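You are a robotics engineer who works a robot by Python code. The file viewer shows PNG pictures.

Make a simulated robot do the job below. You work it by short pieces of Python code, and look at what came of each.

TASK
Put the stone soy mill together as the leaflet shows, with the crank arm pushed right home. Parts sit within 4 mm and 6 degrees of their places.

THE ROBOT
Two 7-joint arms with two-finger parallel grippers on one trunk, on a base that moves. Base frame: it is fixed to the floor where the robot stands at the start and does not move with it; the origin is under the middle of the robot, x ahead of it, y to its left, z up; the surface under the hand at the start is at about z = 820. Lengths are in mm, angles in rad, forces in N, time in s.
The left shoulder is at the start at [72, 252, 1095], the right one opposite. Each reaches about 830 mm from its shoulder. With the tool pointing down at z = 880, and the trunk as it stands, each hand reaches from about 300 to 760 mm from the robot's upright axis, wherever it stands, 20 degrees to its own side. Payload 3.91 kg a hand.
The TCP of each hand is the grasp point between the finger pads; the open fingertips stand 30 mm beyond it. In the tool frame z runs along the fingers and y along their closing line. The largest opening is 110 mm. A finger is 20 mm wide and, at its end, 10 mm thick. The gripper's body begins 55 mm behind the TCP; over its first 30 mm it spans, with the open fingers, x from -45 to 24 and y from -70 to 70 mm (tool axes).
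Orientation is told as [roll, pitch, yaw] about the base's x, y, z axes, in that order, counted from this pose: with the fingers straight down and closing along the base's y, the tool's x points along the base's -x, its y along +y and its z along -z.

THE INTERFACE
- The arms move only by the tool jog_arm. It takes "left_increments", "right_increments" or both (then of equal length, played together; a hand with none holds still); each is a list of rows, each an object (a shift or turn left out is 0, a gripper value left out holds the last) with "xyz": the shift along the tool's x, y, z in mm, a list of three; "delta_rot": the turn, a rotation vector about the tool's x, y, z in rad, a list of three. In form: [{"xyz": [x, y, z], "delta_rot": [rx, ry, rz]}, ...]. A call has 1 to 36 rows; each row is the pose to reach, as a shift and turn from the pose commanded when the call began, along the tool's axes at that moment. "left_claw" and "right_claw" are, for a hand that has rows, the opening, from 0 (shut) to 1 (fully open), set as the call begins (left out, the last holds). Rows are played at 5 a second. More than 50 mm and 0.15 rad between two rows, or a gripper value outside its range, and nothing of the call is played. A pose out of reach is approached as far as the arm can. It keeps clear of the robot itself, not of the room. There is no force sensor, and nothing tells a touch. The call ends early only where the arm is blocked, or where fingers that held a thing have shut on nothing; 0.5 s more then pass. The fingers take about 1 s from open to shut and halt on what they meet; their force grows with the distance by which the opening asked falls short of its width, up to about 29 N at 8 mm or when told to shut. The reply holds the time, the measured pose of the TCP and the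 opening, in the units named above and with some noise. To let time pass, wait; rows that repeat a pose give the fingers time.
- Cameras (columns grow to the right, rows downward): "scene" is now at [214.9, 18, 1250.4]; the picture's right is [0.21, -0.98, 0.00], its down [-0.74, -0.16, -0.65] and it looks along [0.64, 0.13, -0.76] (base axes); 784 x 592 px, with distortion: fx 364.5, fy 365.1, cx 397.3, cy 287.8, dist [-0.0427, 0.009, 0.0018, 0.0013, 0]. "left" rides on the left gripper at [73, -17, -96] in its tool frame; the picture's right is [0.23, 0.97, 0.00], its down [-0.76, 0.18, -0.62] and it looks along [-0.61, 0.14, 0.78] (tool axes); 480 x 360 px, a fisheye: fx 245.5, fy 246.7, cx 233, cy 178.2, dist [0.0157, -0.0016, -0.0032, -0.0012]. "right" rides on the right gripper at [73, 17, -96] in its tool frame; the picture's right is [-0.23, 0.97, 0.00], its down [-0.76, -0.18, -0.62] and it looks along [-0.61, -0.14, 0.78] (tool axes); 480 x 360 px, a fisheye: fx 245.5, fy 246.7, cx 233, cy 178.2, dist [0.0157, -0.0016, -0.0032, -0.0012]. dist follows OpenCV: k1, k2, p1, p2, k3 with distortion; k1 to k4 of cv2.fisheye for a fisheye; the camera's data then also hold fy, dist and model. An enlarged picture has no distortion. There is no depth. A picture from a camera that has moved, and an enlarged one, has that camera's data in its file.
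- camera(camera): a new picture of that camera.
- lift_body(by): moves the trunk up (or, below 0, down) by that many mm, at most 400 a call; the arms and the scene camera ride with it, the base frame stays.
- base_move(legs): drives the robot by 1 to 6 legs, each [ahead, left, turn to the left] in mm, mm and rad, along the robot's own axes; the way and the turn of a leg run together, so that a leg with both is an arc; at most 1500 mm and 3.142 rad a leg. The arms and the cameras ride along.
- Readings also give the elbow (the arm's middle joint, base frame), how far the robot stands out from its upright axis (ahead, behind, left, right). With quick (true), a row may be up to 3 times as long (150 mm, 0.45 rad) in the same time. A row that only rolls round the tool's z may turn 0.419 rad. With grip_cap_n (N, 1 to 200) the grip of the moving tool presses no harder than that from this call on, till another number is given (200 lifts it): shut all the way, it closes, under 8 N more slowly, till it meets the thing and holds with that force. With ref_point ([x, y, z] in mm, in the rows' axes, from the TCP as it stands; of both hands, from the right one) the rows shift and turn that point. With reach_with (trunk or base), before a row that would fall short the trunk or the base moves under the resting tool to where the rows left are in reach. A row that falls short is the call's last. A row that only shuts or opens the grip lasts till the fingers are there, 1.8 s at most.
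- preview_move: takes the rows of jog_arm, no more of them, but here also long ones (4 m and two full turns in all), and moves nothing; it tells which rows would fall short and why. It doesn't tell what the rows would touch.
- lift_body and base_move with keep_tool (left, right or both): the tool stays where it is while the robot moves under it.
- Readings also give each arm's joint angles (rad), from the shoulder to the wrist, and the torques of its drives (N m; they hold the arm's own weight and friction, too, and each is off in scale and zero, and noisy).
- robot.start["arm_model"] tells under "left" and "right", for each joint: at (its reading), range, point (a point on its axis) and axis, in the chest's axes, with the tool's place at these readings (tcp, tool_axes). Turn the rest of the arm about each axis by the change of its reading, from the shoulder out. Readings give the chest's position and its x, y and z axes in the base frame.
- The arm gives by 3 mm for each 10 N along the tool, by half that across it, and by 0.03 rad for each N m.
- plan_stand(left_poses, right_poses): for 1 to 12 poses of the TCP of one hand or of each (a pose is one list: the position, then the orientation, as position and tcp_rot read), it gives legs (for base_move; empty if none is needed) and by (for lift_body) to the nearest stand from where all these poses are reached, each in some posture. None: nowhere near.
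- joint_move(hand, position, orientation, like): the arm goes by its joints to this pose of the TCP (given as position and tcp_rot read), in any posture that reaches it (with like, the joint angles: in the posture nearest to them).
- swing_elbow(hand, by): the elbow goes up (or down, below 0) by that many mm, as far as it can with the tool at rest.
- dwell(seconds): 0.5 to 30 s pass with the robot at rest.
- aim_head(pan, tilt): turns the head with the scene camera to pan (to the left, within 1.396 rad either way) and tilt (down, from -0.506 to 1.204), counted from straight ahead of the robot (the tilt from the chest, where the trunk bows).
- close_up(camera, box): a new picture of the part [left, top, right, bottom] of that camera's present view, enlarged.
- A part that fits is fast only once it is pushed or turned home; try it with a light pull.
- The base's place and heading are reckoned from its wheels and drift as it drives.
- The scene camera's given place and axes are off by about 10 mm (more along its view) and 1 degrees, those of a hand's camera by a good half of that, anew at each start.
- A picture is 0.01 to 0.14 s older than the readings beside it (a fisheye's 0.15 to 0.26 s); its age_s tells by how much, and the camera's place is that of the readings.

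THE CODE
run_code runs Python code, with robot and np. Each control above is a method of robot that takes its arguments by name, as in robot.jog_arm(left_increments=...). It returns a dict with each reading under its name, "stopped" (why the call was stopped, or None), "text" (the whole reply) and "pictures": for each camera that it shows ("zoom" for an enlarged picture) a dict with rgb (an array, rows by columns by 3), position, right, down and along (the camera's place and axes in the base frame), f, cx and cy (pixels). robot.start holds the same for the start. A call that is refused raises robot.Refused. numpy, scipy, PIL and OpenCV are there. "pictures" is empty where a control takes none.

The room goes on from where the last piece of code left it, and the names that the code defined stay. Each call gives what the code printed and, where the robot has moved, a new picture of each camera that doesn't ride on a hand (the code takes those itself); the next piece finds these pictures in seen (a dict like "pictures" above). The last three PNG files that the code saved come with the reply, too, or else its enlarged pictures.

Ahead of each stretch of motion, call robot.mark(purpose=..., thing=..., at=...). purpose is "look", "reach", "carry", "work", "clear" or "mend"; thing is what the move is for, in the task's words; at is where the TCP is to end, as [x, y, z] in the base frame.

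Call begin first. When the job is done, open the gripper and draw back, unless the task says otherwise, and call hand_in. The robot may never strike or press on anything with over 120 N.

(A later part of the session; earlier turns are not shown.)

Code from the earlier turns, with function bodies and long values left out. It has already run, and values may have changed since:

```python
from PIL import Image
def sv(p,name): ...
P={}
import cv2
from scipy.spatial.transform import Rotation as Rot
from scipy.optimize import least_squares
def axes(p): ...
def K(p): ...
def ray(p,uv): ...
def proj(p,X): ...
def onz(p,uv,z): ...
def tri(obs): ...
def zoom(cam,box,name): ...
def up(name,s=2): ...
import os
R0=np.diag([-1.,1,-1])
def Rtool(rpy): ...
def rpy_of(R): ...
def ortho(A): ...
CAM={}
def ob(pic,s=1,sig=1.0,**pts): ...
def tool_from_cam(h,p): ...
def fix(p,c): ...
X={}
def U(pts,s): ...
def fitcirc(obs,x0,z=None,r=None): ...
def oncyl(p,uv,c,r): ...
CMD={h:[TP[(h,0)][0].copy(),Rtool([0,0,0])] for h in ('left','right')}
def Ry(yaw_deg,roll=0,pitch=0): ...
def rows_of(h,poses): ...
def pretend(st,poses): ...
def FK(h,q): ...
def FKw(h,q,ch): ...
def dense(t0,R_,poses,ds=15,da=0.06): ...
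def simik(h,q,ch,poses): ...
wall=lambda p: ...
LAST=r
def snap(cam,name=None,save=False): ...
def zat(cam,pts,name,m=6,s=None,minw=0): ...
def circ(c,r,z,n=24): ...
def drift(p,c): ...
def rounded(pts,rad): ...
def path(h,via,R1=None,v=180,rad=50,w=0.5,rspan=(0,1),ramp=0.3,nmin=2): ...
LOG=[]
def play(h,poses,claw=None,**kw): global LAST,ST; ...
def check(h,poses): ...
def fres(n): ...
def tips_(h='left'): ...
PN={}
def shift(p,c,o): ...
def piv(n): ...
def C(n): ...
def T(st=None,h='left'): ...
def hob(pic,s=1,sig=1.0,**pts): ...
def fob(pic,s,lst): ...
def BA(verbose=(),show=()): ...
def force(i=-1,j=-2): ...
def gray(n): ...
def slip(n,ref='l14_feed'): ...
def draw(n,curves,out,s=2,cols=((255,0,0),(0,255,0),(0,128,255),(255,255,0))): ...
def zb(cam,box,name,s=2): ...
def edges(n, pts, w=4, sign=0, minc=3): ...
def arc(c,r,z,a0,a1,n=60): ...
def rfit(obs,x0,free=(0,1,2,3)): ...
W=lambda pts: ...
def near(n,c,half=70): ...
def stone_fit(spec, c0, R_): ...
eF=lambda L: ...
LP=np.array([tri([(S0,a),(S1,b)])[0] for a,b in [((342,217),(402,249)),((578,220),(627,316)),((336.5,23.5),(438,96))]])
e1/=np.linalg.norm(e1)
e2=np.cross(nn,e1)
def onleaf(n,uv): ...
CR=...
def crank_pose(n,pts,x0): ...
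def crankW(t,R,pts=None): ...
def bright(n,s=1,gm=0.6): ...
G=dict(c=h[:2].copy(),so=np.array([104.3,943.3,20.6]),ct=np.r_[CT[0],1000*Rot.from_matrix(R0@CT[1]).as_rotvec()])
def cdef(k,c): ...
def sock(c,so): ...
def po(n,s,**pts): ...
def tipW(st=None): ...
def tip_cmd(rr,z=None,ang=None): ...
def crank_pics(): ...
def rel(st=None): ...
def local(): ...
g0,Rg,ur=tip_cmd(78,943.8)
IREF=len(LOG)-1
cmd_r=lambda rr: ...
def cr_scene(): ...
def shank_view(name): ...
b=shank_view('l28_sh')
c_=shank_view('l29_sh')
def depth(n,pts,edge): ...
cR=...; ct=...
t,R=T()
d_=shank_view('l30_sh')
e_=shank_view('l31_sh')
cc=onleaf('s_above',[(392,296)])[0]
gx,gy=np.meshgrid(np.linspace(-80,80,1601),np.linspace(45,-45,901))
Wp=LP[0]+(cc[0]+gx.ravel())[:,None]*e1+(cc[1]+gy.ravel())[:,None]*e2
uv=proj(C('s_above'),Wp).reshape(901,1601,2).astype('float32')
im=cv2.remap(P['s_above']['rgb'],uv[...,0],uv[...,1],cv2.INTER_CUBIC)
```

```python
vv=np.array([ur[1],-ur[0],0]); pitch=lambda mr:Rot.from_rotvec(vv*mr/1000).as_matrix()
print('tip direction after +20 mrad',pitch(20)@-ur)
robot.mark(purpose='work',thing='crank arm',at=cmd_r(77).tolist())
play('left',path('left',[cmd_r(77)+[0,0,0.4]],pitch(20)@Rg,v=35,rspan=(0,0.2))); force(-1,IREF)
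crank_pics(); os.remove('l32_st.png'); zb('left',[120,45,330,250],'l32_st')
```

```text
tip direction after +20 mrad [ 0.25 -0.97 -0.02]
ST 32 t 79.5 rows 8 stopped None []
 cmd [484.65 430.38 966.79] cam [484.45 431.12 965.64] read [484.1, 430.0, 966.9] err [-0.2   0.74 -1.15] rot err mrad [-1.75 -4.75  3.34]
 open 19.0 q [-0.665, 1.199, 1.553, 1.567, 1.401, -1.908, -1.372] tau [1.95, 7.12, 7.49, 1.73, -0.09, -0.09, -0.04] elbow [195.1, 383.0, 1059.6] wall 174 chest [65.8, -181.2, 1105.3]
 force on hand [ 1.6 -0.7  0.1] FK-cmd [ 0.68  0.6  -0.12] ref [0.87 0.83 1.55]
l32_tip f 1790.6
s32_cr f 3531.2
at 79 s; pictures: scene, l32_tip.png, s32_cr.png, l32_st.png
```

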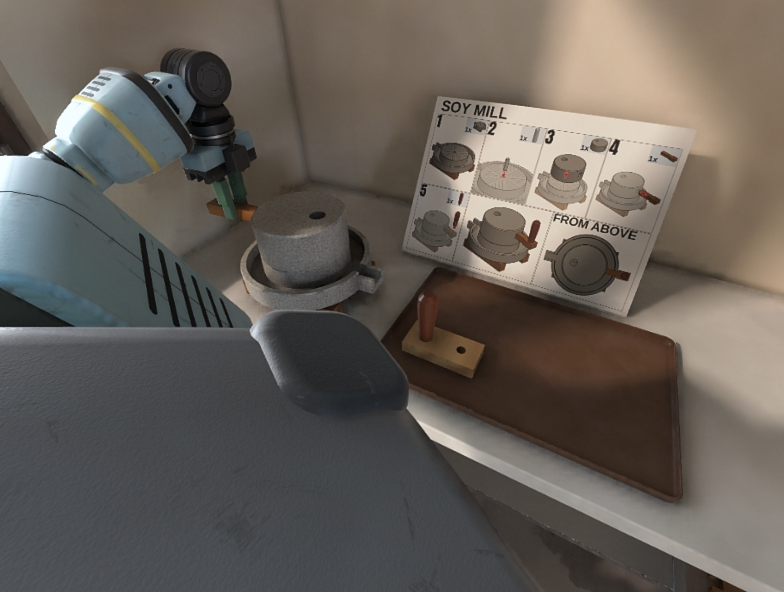

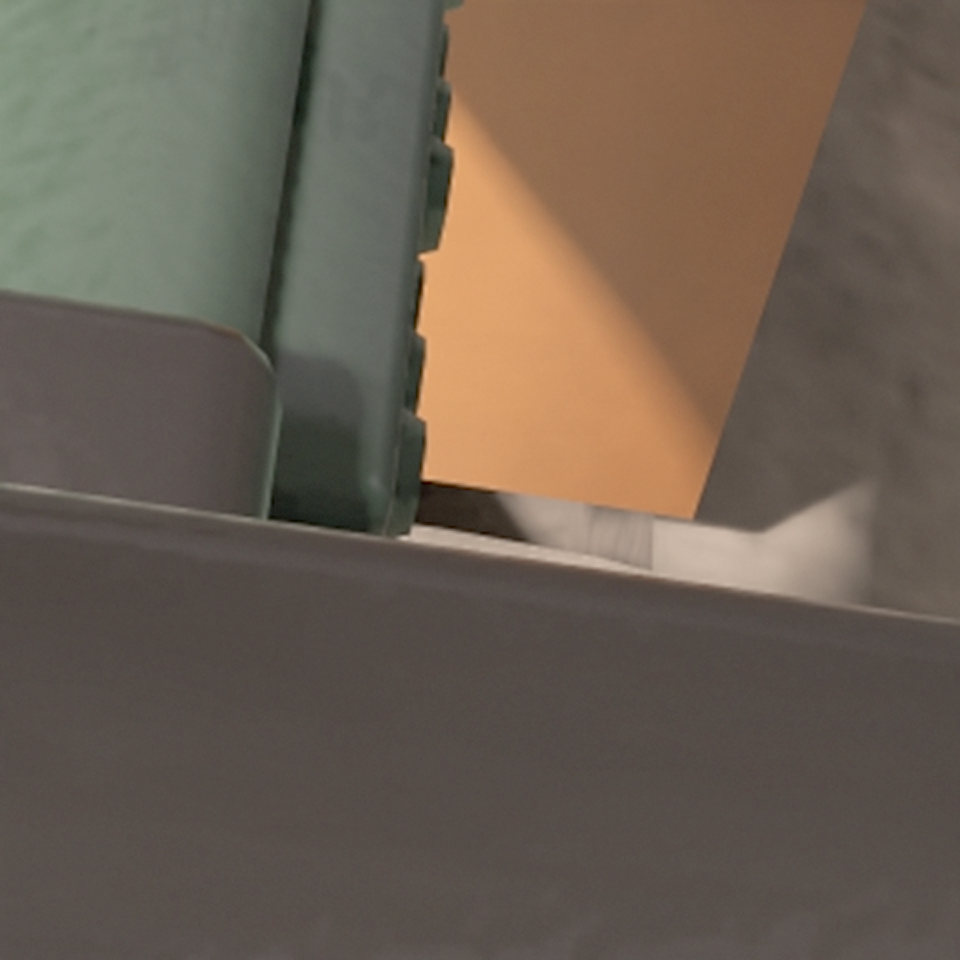

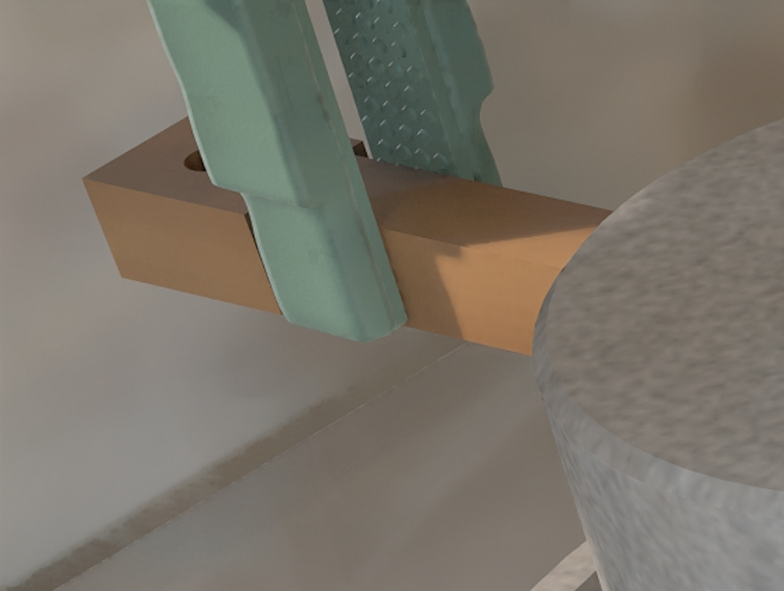

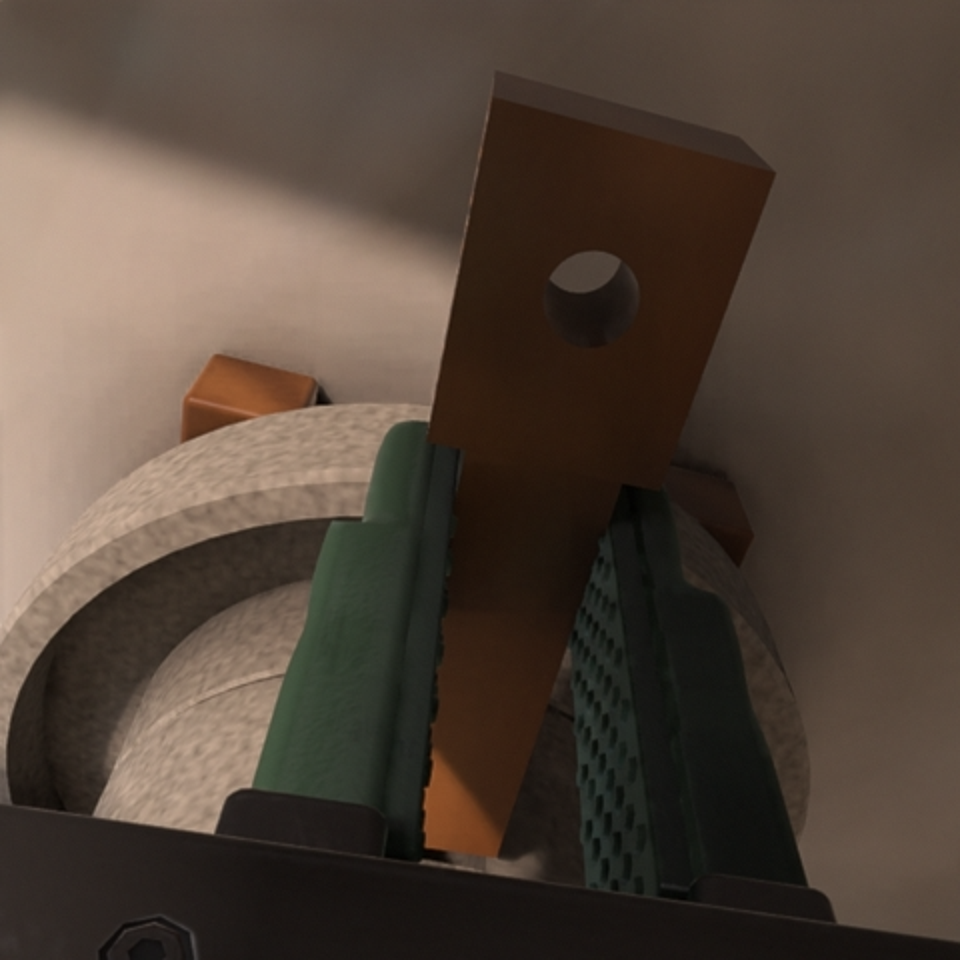

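```python
off=-0.7*vv+[0,0,0.1]
pp=path('left',[cmd_r(75.5)+off,cmd_r(26)+off],v=30,rad=1,ramp=0.25)
pp=[(t_,pitch(20-14*np.clip((37-(78+(t_-g0)@ur))/11,0,1))@Rg) for t_,_ in pp]
robot.mark(purpose='work',thing='crank arm',at=cmd_r(37).tolist())
play('left',pp); force(-1,IREF+1)
cr_scene(); f_=shank_view('l33_sh'); os.remove('s33_cr.png')
Image.fromarray(np.hstack([b,d_,f_])).save('cmp.png')
```

```text
ST 33 t 82.0 rows 12 stopped None []
 cmd [496.59 380.79 966.49] cam [493.57 391.05 965.33] read [494.4, 390.3, 967.2] err [-3.02 10.25 -1.15] rot err mrad [13.85  3.86  9.89]
 open 19.0 q [-0.688, 1.223, 1.543, 1.681, 1.452, -1.901, -1.216] tau [3.34, 12.96, 7.42, 6.64, 4.06, 0.81, 0.0] elbow [203.1, 381.7, 1062.5] wall 176 chest [65.0, -178.0, 1104.4]
 force on hand [-1.4 20.3 -1.6] FK-cmd [-0.88  7.62  1.57] ref [ 0.92  1.01 -0.02]
s33_cr f 3424.3
tip r from readings 34.850546512583016 35.76383320341335
 exposed shank 39.7 mm (leaflet 39.4)
at 82 s; pictures: scene, s33_st.png, l33_st.png, cmp.png
```

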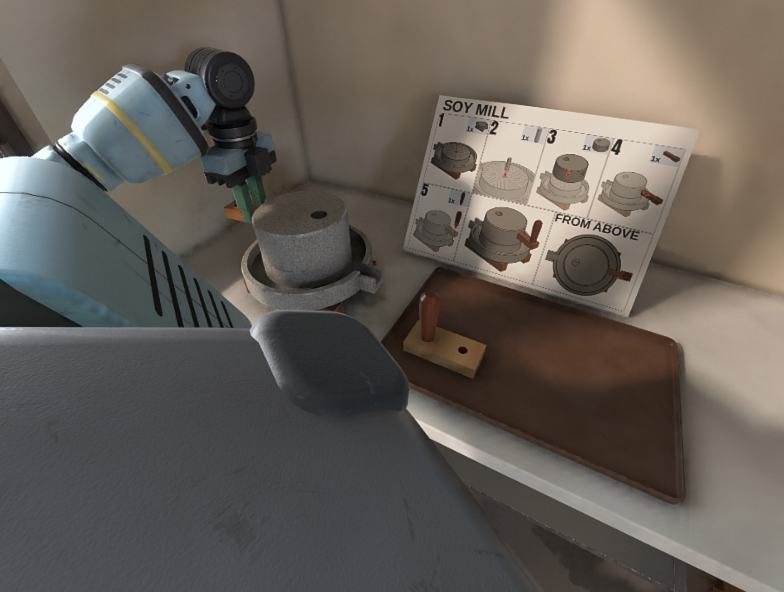

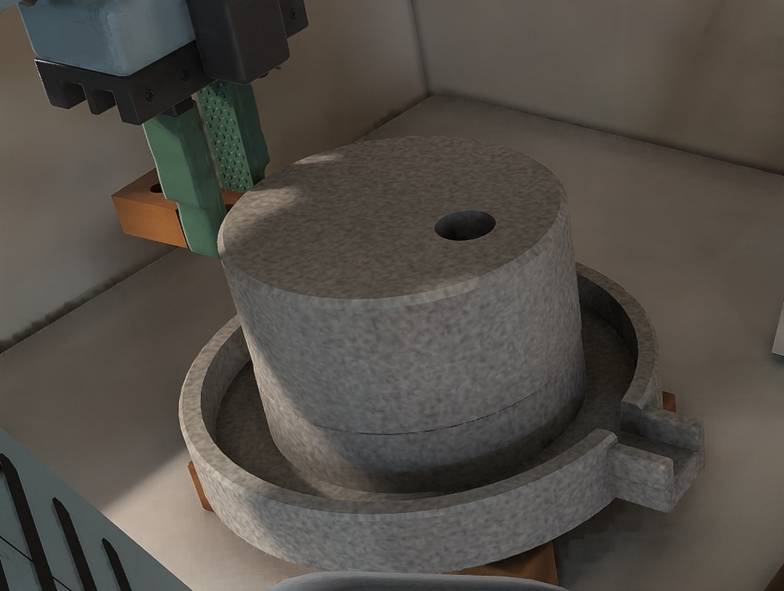

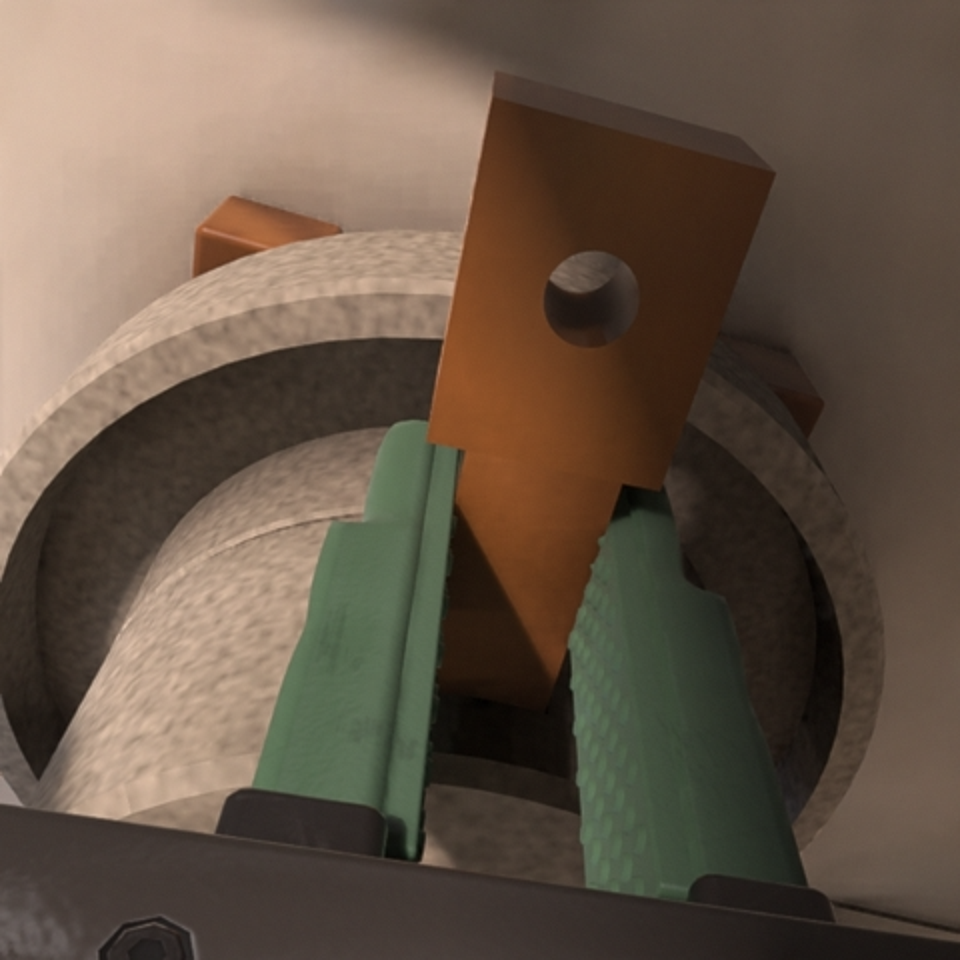

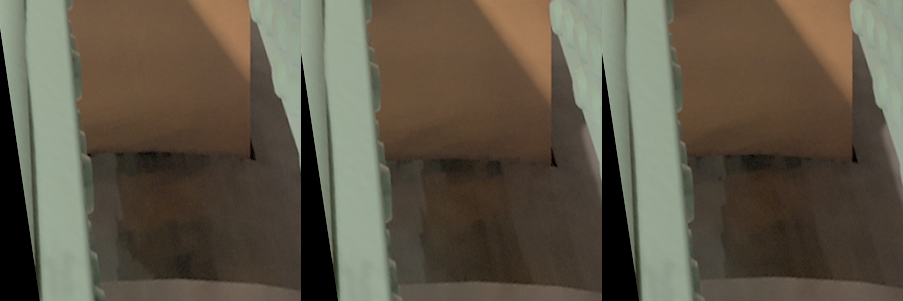

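```python
robot.mark(purpose='work',thing='crank arm',at=cmd_r(37).tolist())
play('left',path('left',[cmd_r(39)+off],pitch(20)@Rg,v=16)); force(-1,IREF+1)
g_=shank_view('l34_sh')
Image.fromarray(np.hstack([e_,f_,g_])).save('cmp.png')
```

```text
ST 34 t 83.5 rows 6 stopped None []
 cmd [493.38 393.39 966.49] cam [494.75 394.5  965.58] read [494.8, 393.4, 966.6] err [ 1.37  1.11 -0.91] rot err mrad [-2.5  -1.52  2.01]
 open 19.0 q [-0.684, 1.22, 1.543, 1.663, 1.449, -1.901, -1.246] tau [2.82, 6.03, 8.28, 0.96, 0.02, -0.17, -0.1] elbow [200.9, 380.2, 1064.1] wall 178 chest [66.4, -181.1, 1103.9]
 force on hand [ 1.7 -2.6 -3.3] FK-cmd [1.48 0.63 1.21] ref [ 0.92  1.01 -0.02]
 exposed shank 41.5 mm (leaflet 39.4)
at 83 s; pictures: scene, cmp.png
```

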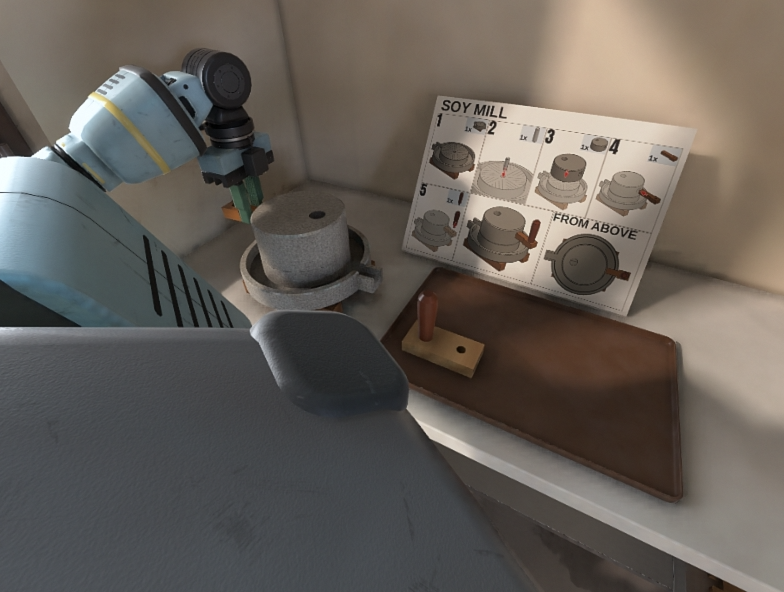

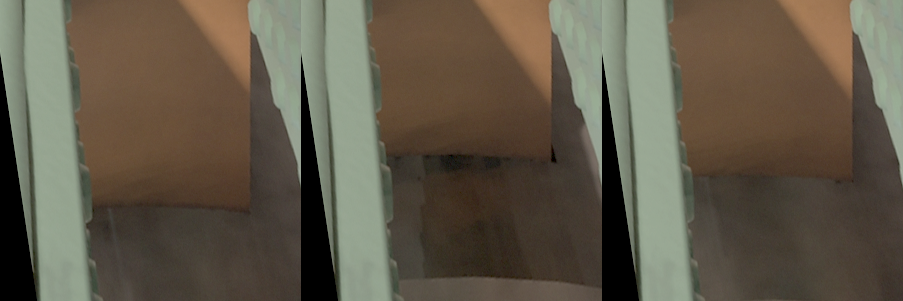

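```python
p1=path('left',[cmd_r(75)+off],v=45,ramp=0.3)
keep=CMD['left']; CMD['left']=[p1[-1][0],p1[-1][1]]
p2=path('left',[cmd_r(25.5)+off],v=32,ramp=0.25); CMD['left']=keep
p2=[(t_,pitch(20-14*np.clip((37-(78+(t_-g0)@ur))/11,0,1))@Rg) for t_,_ in p2]
robot.mark(purpose='work',thing='crank arm',at=cmd_r(37).tolist())
play('left',p1+p2); force(-1,IREF+1); a=shank_view('l35_sh')
play('left',path('left',[cmd_r(35)+off],pitch(18)@Rg,v=16)); force(-1,IREF+1); b=shank_view('l36_sh')
Image.fromarray(np.hstack([f_,a,b])).save('cmp.png')
zat('scene',[X['han']+[0,0,5],X['han']-[0,0,95]],'s36_han',m=14)
```

```text
ST 35 t 87.2 rows 17 stopped None []
 cmd [496.72 380.31 966.49] cam [493.42 390.11 964.89] read [493.4, 388.9, 966.2] err [-3.29  9.8  -1.6 ] rot err mrad [17.16  1.99 11.03]
 open 19.0 q [-0.658, 1.22, 1.525, 1.688, 1.442, -1.909, -1.213] tau [4.27, 13.22, 6.83, 6.75, 4.42, 1.07, -0.02] elbow [203.5, 381.5, 1060.8] wall 177 chest [65.4, -179.3, 1104.6]
 force on hand [-2.5 21.4 -1. ] FK-cmd [-1.16  7.1   1.51] ref [ 0.92  1.01 -0.02]
 exposed shank 51.7 mm (leaflet 39.4)
ST 36 t 88.2 rows 5 stopped None []
 cmd [494.37 389.51 966.49] cam [493.64 390.1  966.1 ] read [494.3, 390.9, 966.4] err [-0.72  0.59 -0.39] rot err mrad [0.48 5.19 2.06]
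 open 19.0 q [-0.709, 1.222, 1.557, 1.672, 1.459, -1.895, -1.232] tau [3.76, 7.26, 8.77, 1.84, 0.46, 0.3, -0.03] elbow [202.4, 380.4, 1064.5] wall 178 chest [66.1, -180.8, 1103.4]
 force on hand [ 0.3  0.1 -5.1] FK-cmd [0.58 1.45 1.48] ref [ 0.92  1.01 -0.02]
 exposed shank 51.9 mm (leaflet 39.4)
s36_han f 2767.1
at 88 s; pictures: scene, cmp.png, s36_han.png
```

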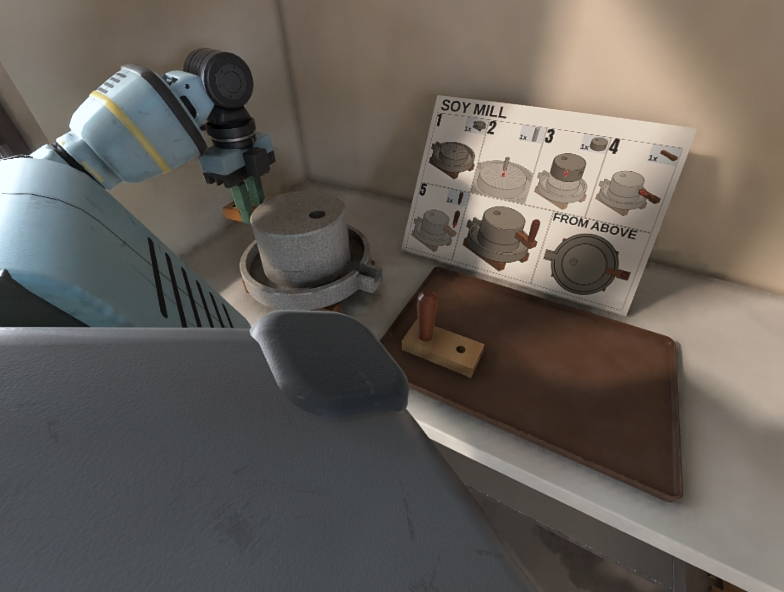

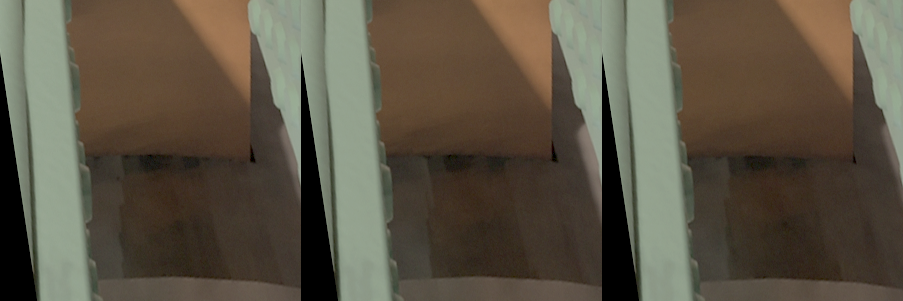

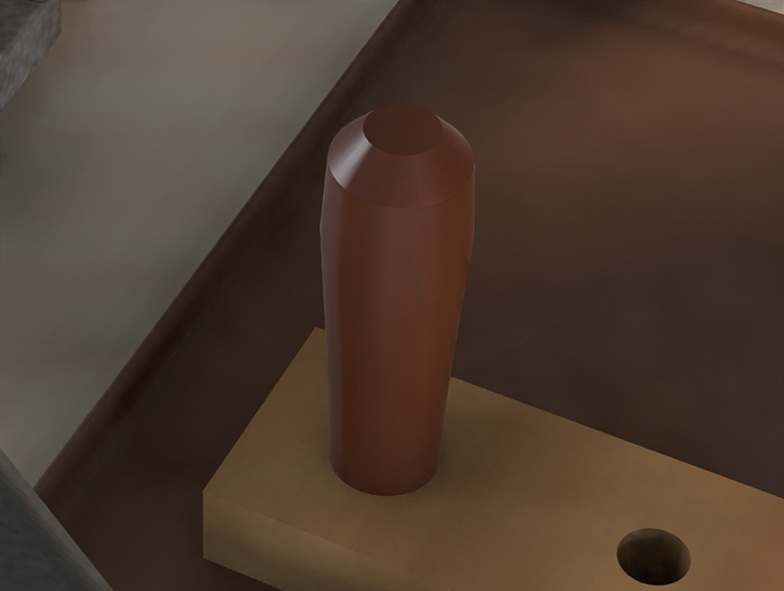

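```python
c0=CMD['left'][0].copy()
robot.mark(purpose='clear',thing='crank arm',at=[c0[0],c0[1],1025])
play('left',[tuple(CMD['left'])],claw=0.47)
zb('left',[100,30,350,250],'l37_st')
Rh=Ry(-70); g=X['han']+[-0.5,-0.3,0]; g[2]=966
pp=path('left',[[c0[0],c0[1],1032],[g[0],g[1],1025],g],Rh,v=200,rad=[28,45],rspan=(0.15,0.9))
if check('left',pp):
    robot.mark(purpose='reach',thing='handle',at=[g[0],g[1],918])
    play('left',pp)
    zat('left',tips_()+[X['han'],X['BNL'],X['BFL']],'l38_han',m=10)
    zb('scene',[205,165,385,315],'s38_st')
```

```text
ST 37 t 89.0 rows 1 stopped None []
 cmd [494.37 389.51 966.49] cam [494.75 389.77 967.02] read [495.5, 389.5, 966.9] err [0.38 0.25 0.54] rot err mrad [0.56 4.2  3.77]
 open 51.9 q [-0.709, 1.223, 1.559, 1.674, 1.461, -1.895, -1.229] tau [2.12, 5.63, 8.01, 0.46, -0.03, -0.08, -0.09] elbow [202.4, 380.4, 1064.5] wall 178 chest [66.1, -180.9, 1103.4]
every row is in reach
ST 38 t 92.6 rows 16 stopped None []
 cmd [518.13  44.38 966.  ] cam [518.22  44.37 965.86] read [517.8, 44.2, 966.6] err [ 0.09 -0.01 -0.14] rot err mrad [-2.21 -0.41 -0.97]
 open 51.9 q [-0.796, 1.799, 1.489, 2.157, 1.709, -1.672, -0.056] tau [10.08, 2.23, 7.7, -0.45, -0.04, -0.08, -0.11] elbow [372.6, 313.6, 1119.4] wall 270 chest [64.6, -180.8, 1106.1]
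l38_han f 785.2
at 93 s; pictures: scene, l37_st.png, l38_han.png, s38_st.png
```

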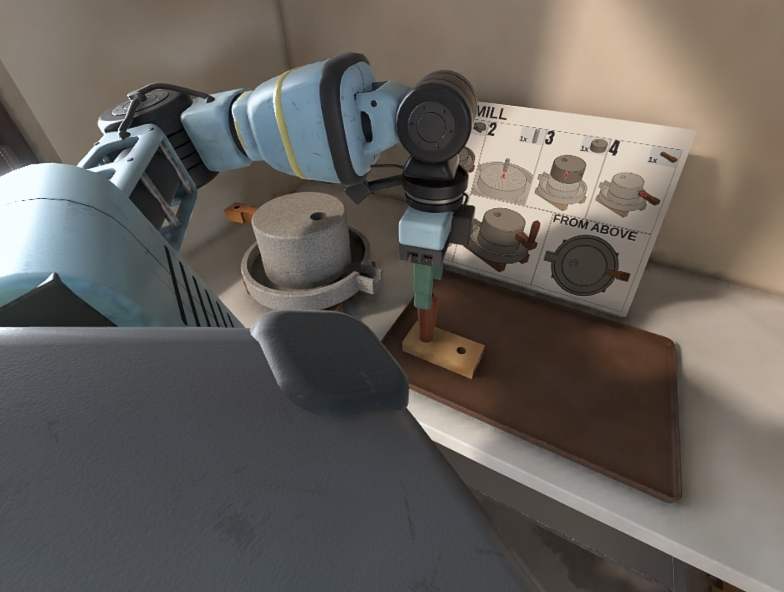

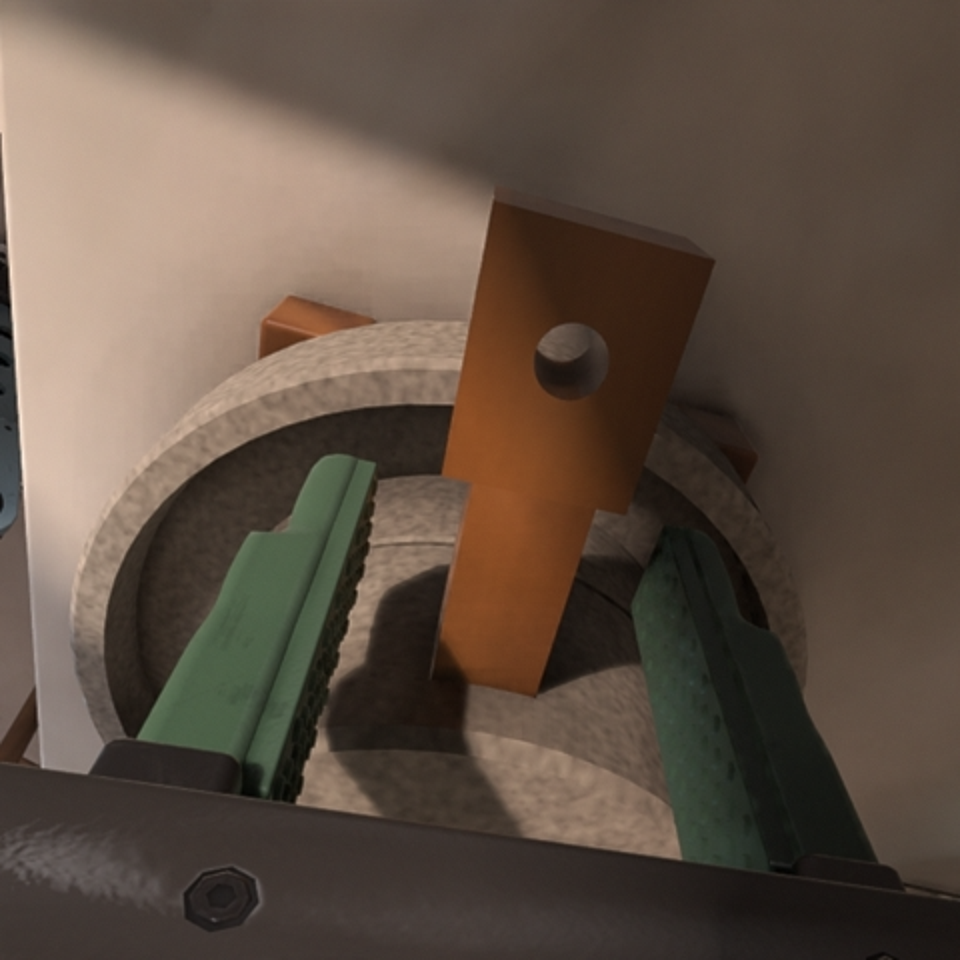

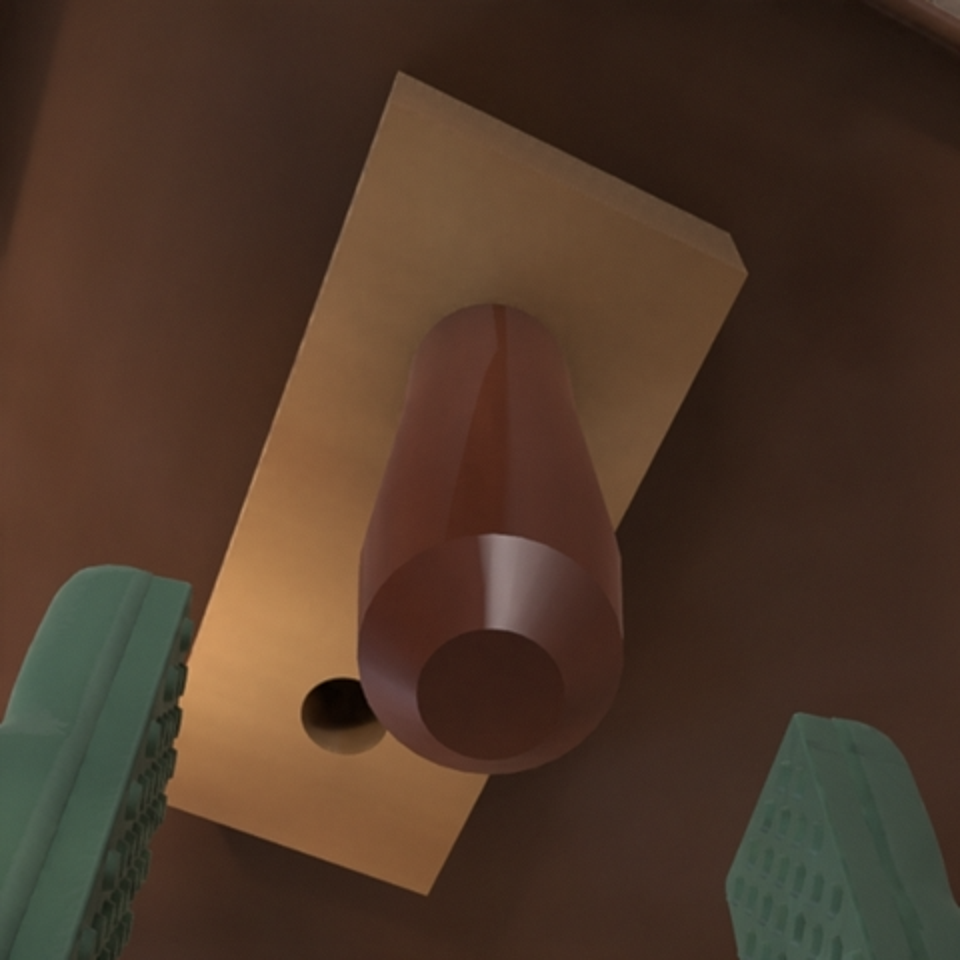

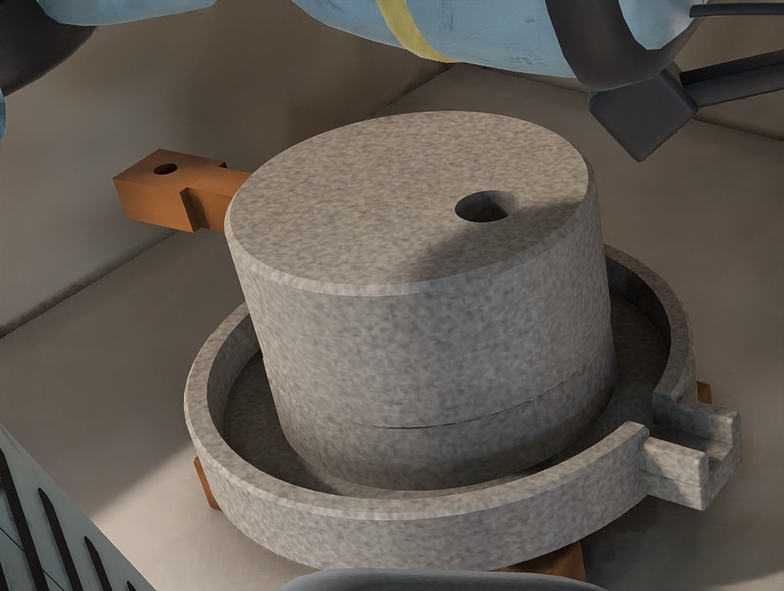

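```python
ob('l38_han',2,0.8,han=(491.5,694),BFR=(427,896),BFL=(749,274),bNL=(399,70))
BA(['han'],['l38_han'])
t,R=T(); print('handle in tool',R.T@(X['han']-t))
ct,cR=depth('l37_st',dict(cNR=(494,201),cNL=(715,261),cFR=(442,475),cFL=(626,514),ch=(571.5,361.5),cNRb=(497,187),cNLb=(686,238)),[(490,686),(536,696)])
CHW=ct+cR@CR['ch']; print('hole',CHW,'scene',onz(C('s38_st'),(165.5,169),953.5))
g=CMD['left'][0]+(X['han']-[0,0,11]-t); print(g)
if np.linalg.norm((X['han']-t)[:2])<3:
    robot.mark(purpose='reach',thing='handle',at=g.tolist())
    play('left',path('left',[g],v=80)); force()
    play('left',[tuple(CMD['left'])],claw=0); force()
    zat('left',tips_()+[X['han']+[0,0,5],X['BNL'],X['BFL']],'l40_han',m=14)
```

```text
cost 85.3 585 left [ 0.68 -0.68  3.35 -3.64  1.31 -0.64] [0.2  0.38 0.47 1.54 1.27 0.89] finger [ 9.73  0.91 29.92]
han [518.65  44.8  928.18] [0.31 0.3  0.64]
l38_han han,BFR,BFL,bNL [-0.06  0.07  0.28 -0.35 -0.21  0.15 -0.04  0.14]
handle in tool [ 0.88  1.03 38.03]
 crank fit [  508.72   335.51   944.71     1.39   -23.68 -1310.67] res 0.42
l37_st exposed [39.77 40.21] [ 1.01 10.1 ]
hole [484.22 427.51 952.46] scene [[484.24 426.51 953.5 ]]
[518.81  45.47 916.96]
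ST 39 t 94.0 rows 5 stopped None []
 cmd [518.81  45.47 916.96] cam [518.41  45.44 916.61] read [518.9, 45.5, 917.7] err [-0.4  -0.03 -0.35] rot err mrad [-2.45 -1.4  -1.02]
 open 51.9 q [-0.862, 1.787, 1.401, 2.171, 1.609, -1.555, -0.063] tau [10.87, 2.34, 7.84, -0.33, 0.12, -0.21, -0.09] elbow [367.5, 316.7, 1109.5] wall 267 chest [64.5, -180.8, 1106.1]
 force on hand [ 0.7 -0.1 -1.9] FK-cmd [ 1.31  1.11 -2.38] ref [ 0.78  0.87 -2.43]
ST 40 t 94.8 rows 1 stopped None []
 cmd [518.81  45.47 916.96] cam [518.92  45.4  916.84] read [519.6, 45.8, 917.5] err [ 0.11 -0.07 -0.12] rot err mrad [-2.85 -1.56 -1.16]
 open 26.1 q [-0.859, 1.787, 1.401, 2.171, 1.611, -1.557, -0.063] tau [10.01, 2.39, 7.99, 0.14, 0.01, -0.08, -0.04] elbow [367.5, 316.7, 1109.5] wall 267 chest [64.6, -180.7, 1106.1]
 force on hand [0.6 0.7 1.1] FK-cmd [ 1.32  1.12 -1.39] ref [ 1.31  1.11 -2.38]
l40_han f 672.9
at 95 s; pictures: scene, l40_han.png
```

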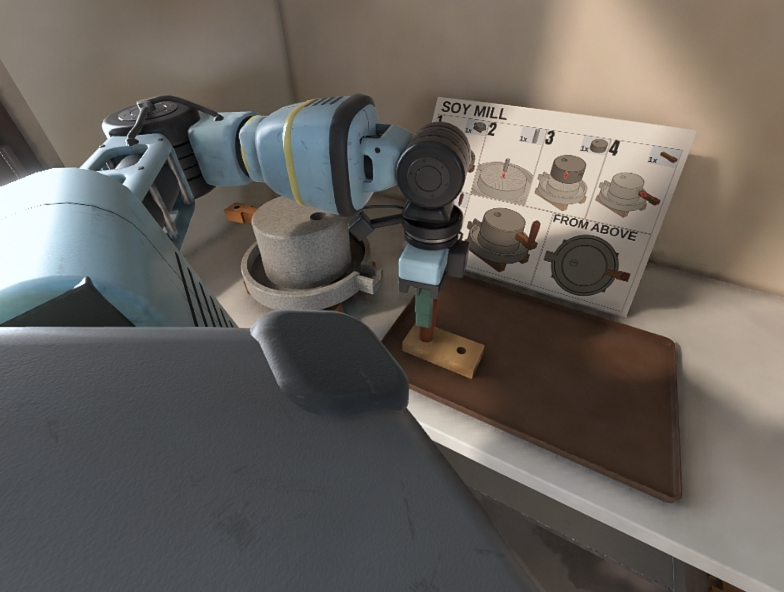

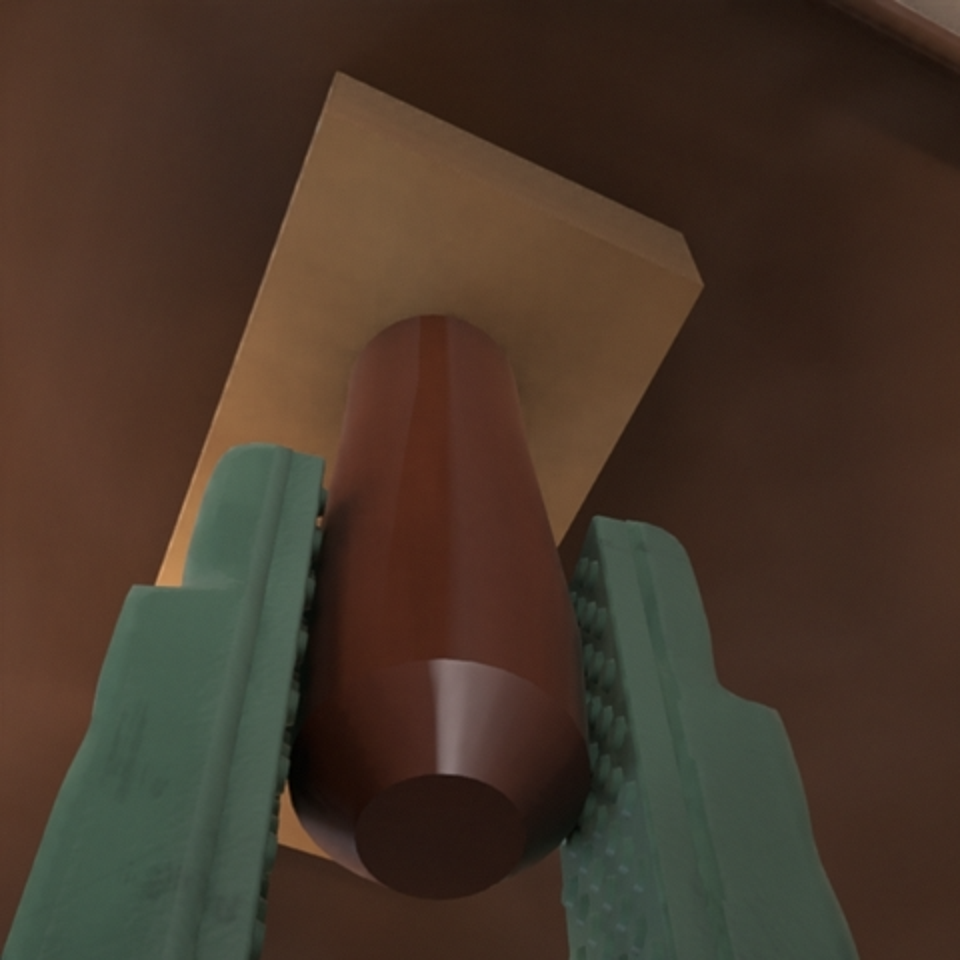

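```python
c0=CMD['left'][0].copy(); g=np.array([484.2,426.8,1053])
pp=path('left',[[c0[0],c0[1],1082],[g[0],g[1],1078],g],v=180,rad=[85,22])
if check('left',pp):
    robot.mark(purpose='carry',thing='handle',at=[g[0],g[1],1027])
    play('left',pp)
    t,R=T(); head=[ct+cR@CR[k] for k in ('cNR','cNL','cFR','cFL','cNRb','cNLb')]
    snap('left',save=True)
    zat('left',tips_()+head+[t+R@[0,0,-16]],'l41_han',m=14); bright('l41_han',2)
    zat('scene',head+[t+R@[0,0,25]],'s41_han',m=6); bright('s41_han')
```

```text
every row is in reach
ST 41 t 100.9 rows 22 stopped None []
 cmd [ 484.2  426.8 1053. ] cam [ 483.96  428.02 1051.9 ] read [484.9, 426.8, 1052.7] err [-0.24  1.22 -1.1 ] rot err mrad [ 1.19  0.63 -0.28]
 open 26.1 q [1.375, 2.066, -0.833, 1.473, 1.881, -1.679, -1.33] tau [1.78, 12.88, 7.88, -1.88, 0.07, -0.05, -0.03] elbow [184.0, 366.8, 1203.5] wall 188 chest [65.9, -181.7, 1104.9]
l41_han f 706.3
s41_han f 3179.7
at 101 s; pictures: scene, left41.png, l41_han.png, s41_han.png
```

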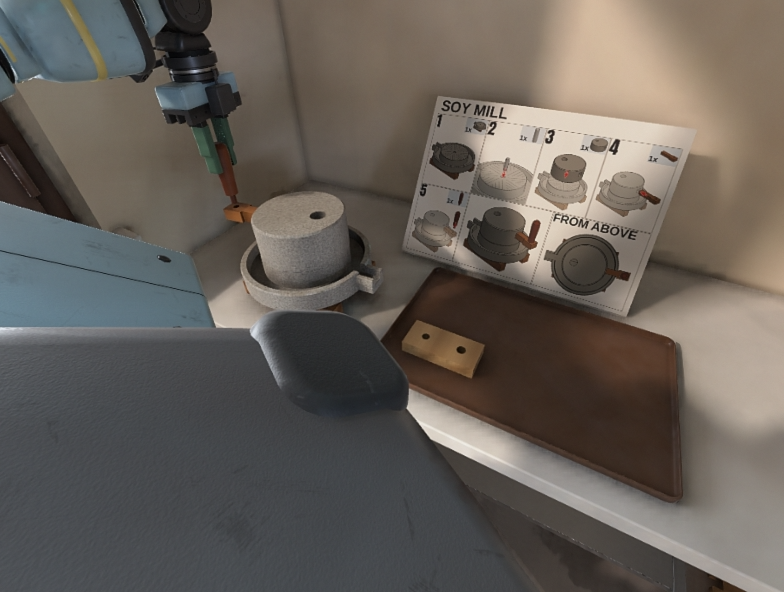

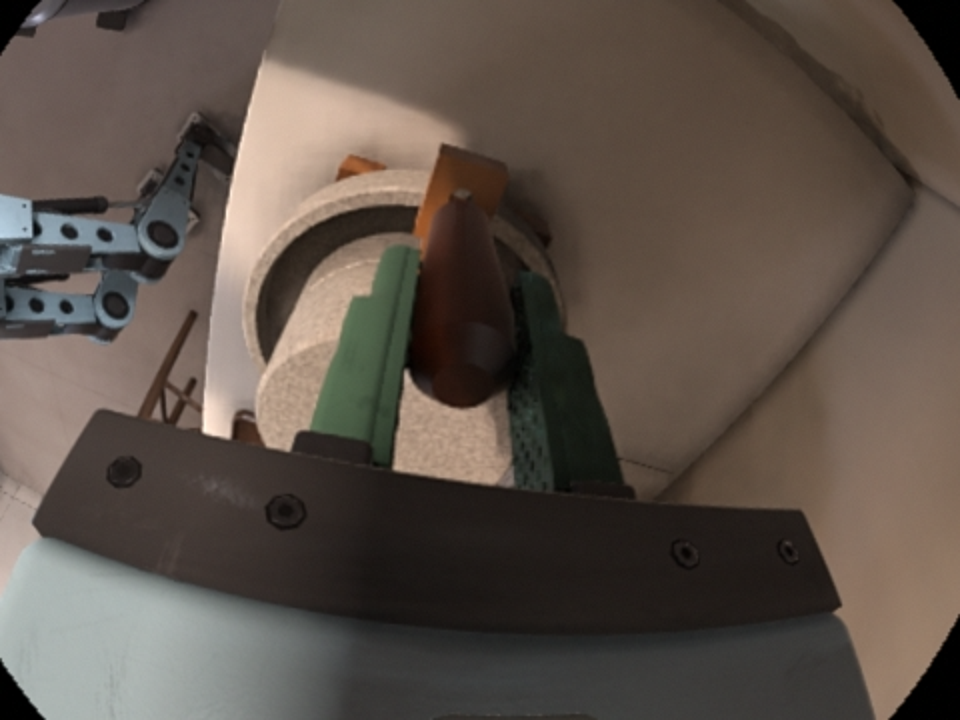

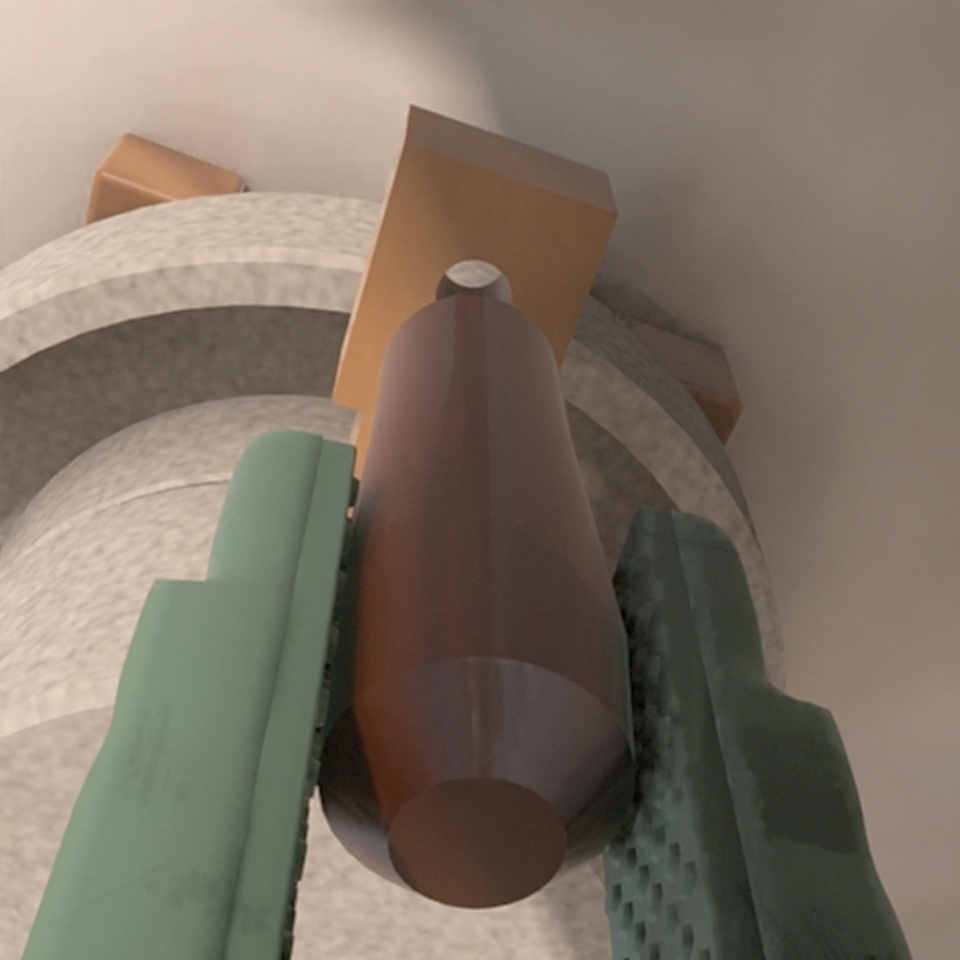

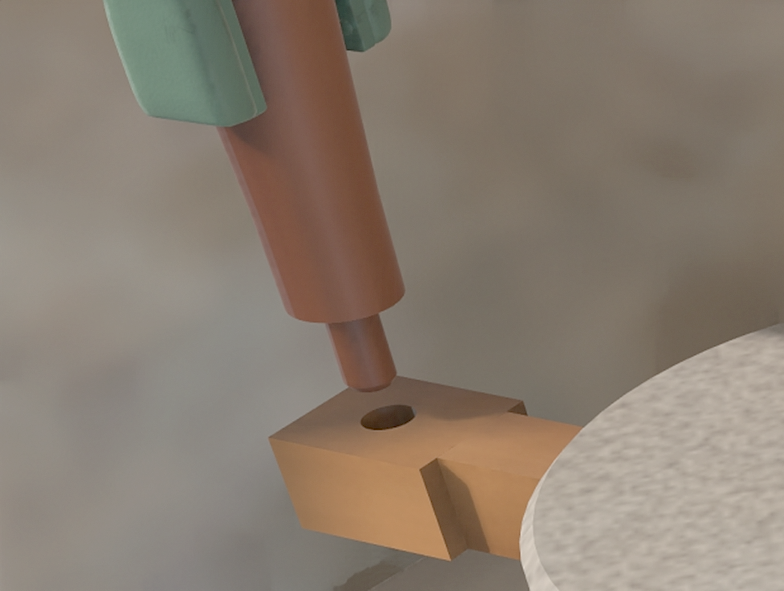

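```python
CR['cFRb']=(-74,-15,-10)
ob2={'l41_han':(dict(cNR=(405,143),cNL=(618,215),cNRb=(411,104),cNLb=(607,174),cFR=(332,400),ch=(474.5,297.5)),2),
     's41_han':(dict(cNR=(269,437),cNRb=(302,528),cFR=(419,470),cFRb=(452,560),cFL=(524,402),ch=(387,417)),1)}
def f(v):
    out=[]
    for i,(n,(pts,s)) in enumerate(ob2.items()):
        PN[CAM[n]]=v[6*i:6*i+6]; q=C(n); Wp=ct+np.array([CR[k] for k in pts])@(Rot.from_rotvec(v[12:]/1000).as_matrix()@cR).T
        out+=[((proj(q,Wp)-U(list(pts.values()),s))*np.dot(Wp[0]-q['position'],q['along'])/q['f']/0.15).ravel(),v[6*i:6*i+6]/[2,2,2,3,3,3]]
    return np.concatenate(out+[v[12:]/8])
s=least_squares(f,np.zeros(15)); f(s.x); print(s.cost,s.x)
cR2=Rot.from_rotvec(s.x[12:]/1000).as_matrix()@cR; HW=ct+cR2@CR['ch']; print('hole',HW,'crank rpy',Rot.from_matrix(cR2).as_euler('xyz',degrees=True))
sh=rfit([('l41_han',U([(386,365),(400,329),(430,303),(470,294),(510,304),(542,333),(556,365)],2)),('s41_han',U([(286,312),(300,320),(325,323),(355,320),(385,311),(402,299)],1))],[484,427,980,11]); print('shoulder',sh)
pg=rfit([('s41_han',U([(346,383),(353,388),(368,389),(385,385),(396,376)],1))],[sh[0][0],sh[0][1],963,5],(0,1,2)) ; print('peg',pg)
t,R=T(); tp=onz(C('l41_han'),U((477,843),2),sh[0][2]+84.5)[0]; print('top',tp,'tool',t)
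axh=(sh[0][:3]-tp)/84.5; print('axis',axh*1000); pe=sh[0][:3]+axh*17; print('peg end',pe,proj(C('s41_han'),pe),'offset',HW-pe)
```

```text
11.188139530321957 [ 0.98  0.43  3.26 -0.41 -0.23  0.51 -0.29  0.07  0.21 -0.49 -0.36  0.38
  4.32  1.72 -2.22]
hole [484.44 427.53 952.9 ] crank rpy [  0.05  -1.09 -75.22]
shoulder (array([484.29, 427.15, 978.66,  10.63]), 0.09, 13)
peg (array([501.04, 463.59, 943.6 ,   5.  ]), 0.04, 5)
top [ 487.01  425.38 1063.16] tool [ 484.94  428.45 1055.16]
axis [  -32.24    20.89 -1000.  ]
peg end [483.74 427.5  961.66] [[372.44 378.63]] offset [ 0.7   0.03 -8.76]
at 101 s; pictures: none, as the robot has not moved
```

```python
c0=CMD['left'][0].copy(); dl=np.array([0.5,0.1,0]); I41=len(LOG)-1
robot.mark(purpose='carry',thing='handle',at=(c0+dl-[0,0,26]).tolist())
play('left',path('left',[c0+dl-[0,0,4],c0+dl-[0,0,14]],v=22,rad=1)); force(-1,I41)
ez=lambda L:(L['t'][2]+L['r']['left_position'][2])/2-L['cmd'][0][2]
dtau=np.array(LAST['left_joint torques'])-LOG[I41]['r']['left_joint torques']
if ez(LOG[-1])-ez(LOG[I41])<2 and np.abs(dtau).max()<2.2:
    play('left',path('left',[c0+dl-[0,0,29]],v=20)); force(-1,-2)
t,R=T(); zat('scene',head+[t+R@[0,0,25]],'s43_han',m=6); bright('s43_han')
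zat('left',tips_()+head+[t+R@[0,0,-16]],'l43_han',m=14); bright('l43_han',2)
```

```text
ST 42 t 102.2 rows 5 stopped None []
 cmd [ 484.7  426.9 1039. ] cam [ 486.02  427.99 1037.71] read [484.5, 427.3, 1039.7] err [ 1.32  1.09 -1.29] rot err mrad [ 1.73  1.9  -2.27]
 open 26.1 q [1.389, 2.065, -0.88, 1.491, 1.878, -1.642, -1.326] tau [1.58, 12.45, 8.01, -1.69, 0.0, -0.03, -0.09] elbow [183.8, 368.6, 1199.0] wall 186 chest [65.8, -181.7, 1104.9]
 force on hand [-0.6  0.4  0.4] FK-cmd [ 0.83  1.33 -0.5 ] ref [ 1.03  1.06 -0.09]
ST 43 t 103.6 rows 6 stopped None []
 cmd [ 484.7  426.9 1024. ] cam [ 484.65  428.14 1025.7 ] read [484.9, 427.5, 1026.1] err [-0.05  1.24  1.7 ] rot err mrad [ 2.72 -1.78 -0.96]
 open 26.1 q [1.401, 2.066, -0.922, 1.508, 1.876, -1.606, -1.323] tau [0.91, 11.14, 6.21, -0.89, 0.09, -0.13, -0.14] elbow [182.8, 367.8, 1197.8] wall 187 chest [65.5, -182.0, 1105.0]
 force on hand [1.1 0.8 4.9] FK-cmd [0.78 1.58 1.93] ref [ 0.83  1.33 -0.5 ]
s43_han f 4116.2
l43_han f 752.2
at 104 s; pictures: scene, s43_han.png, l43_han.png
```

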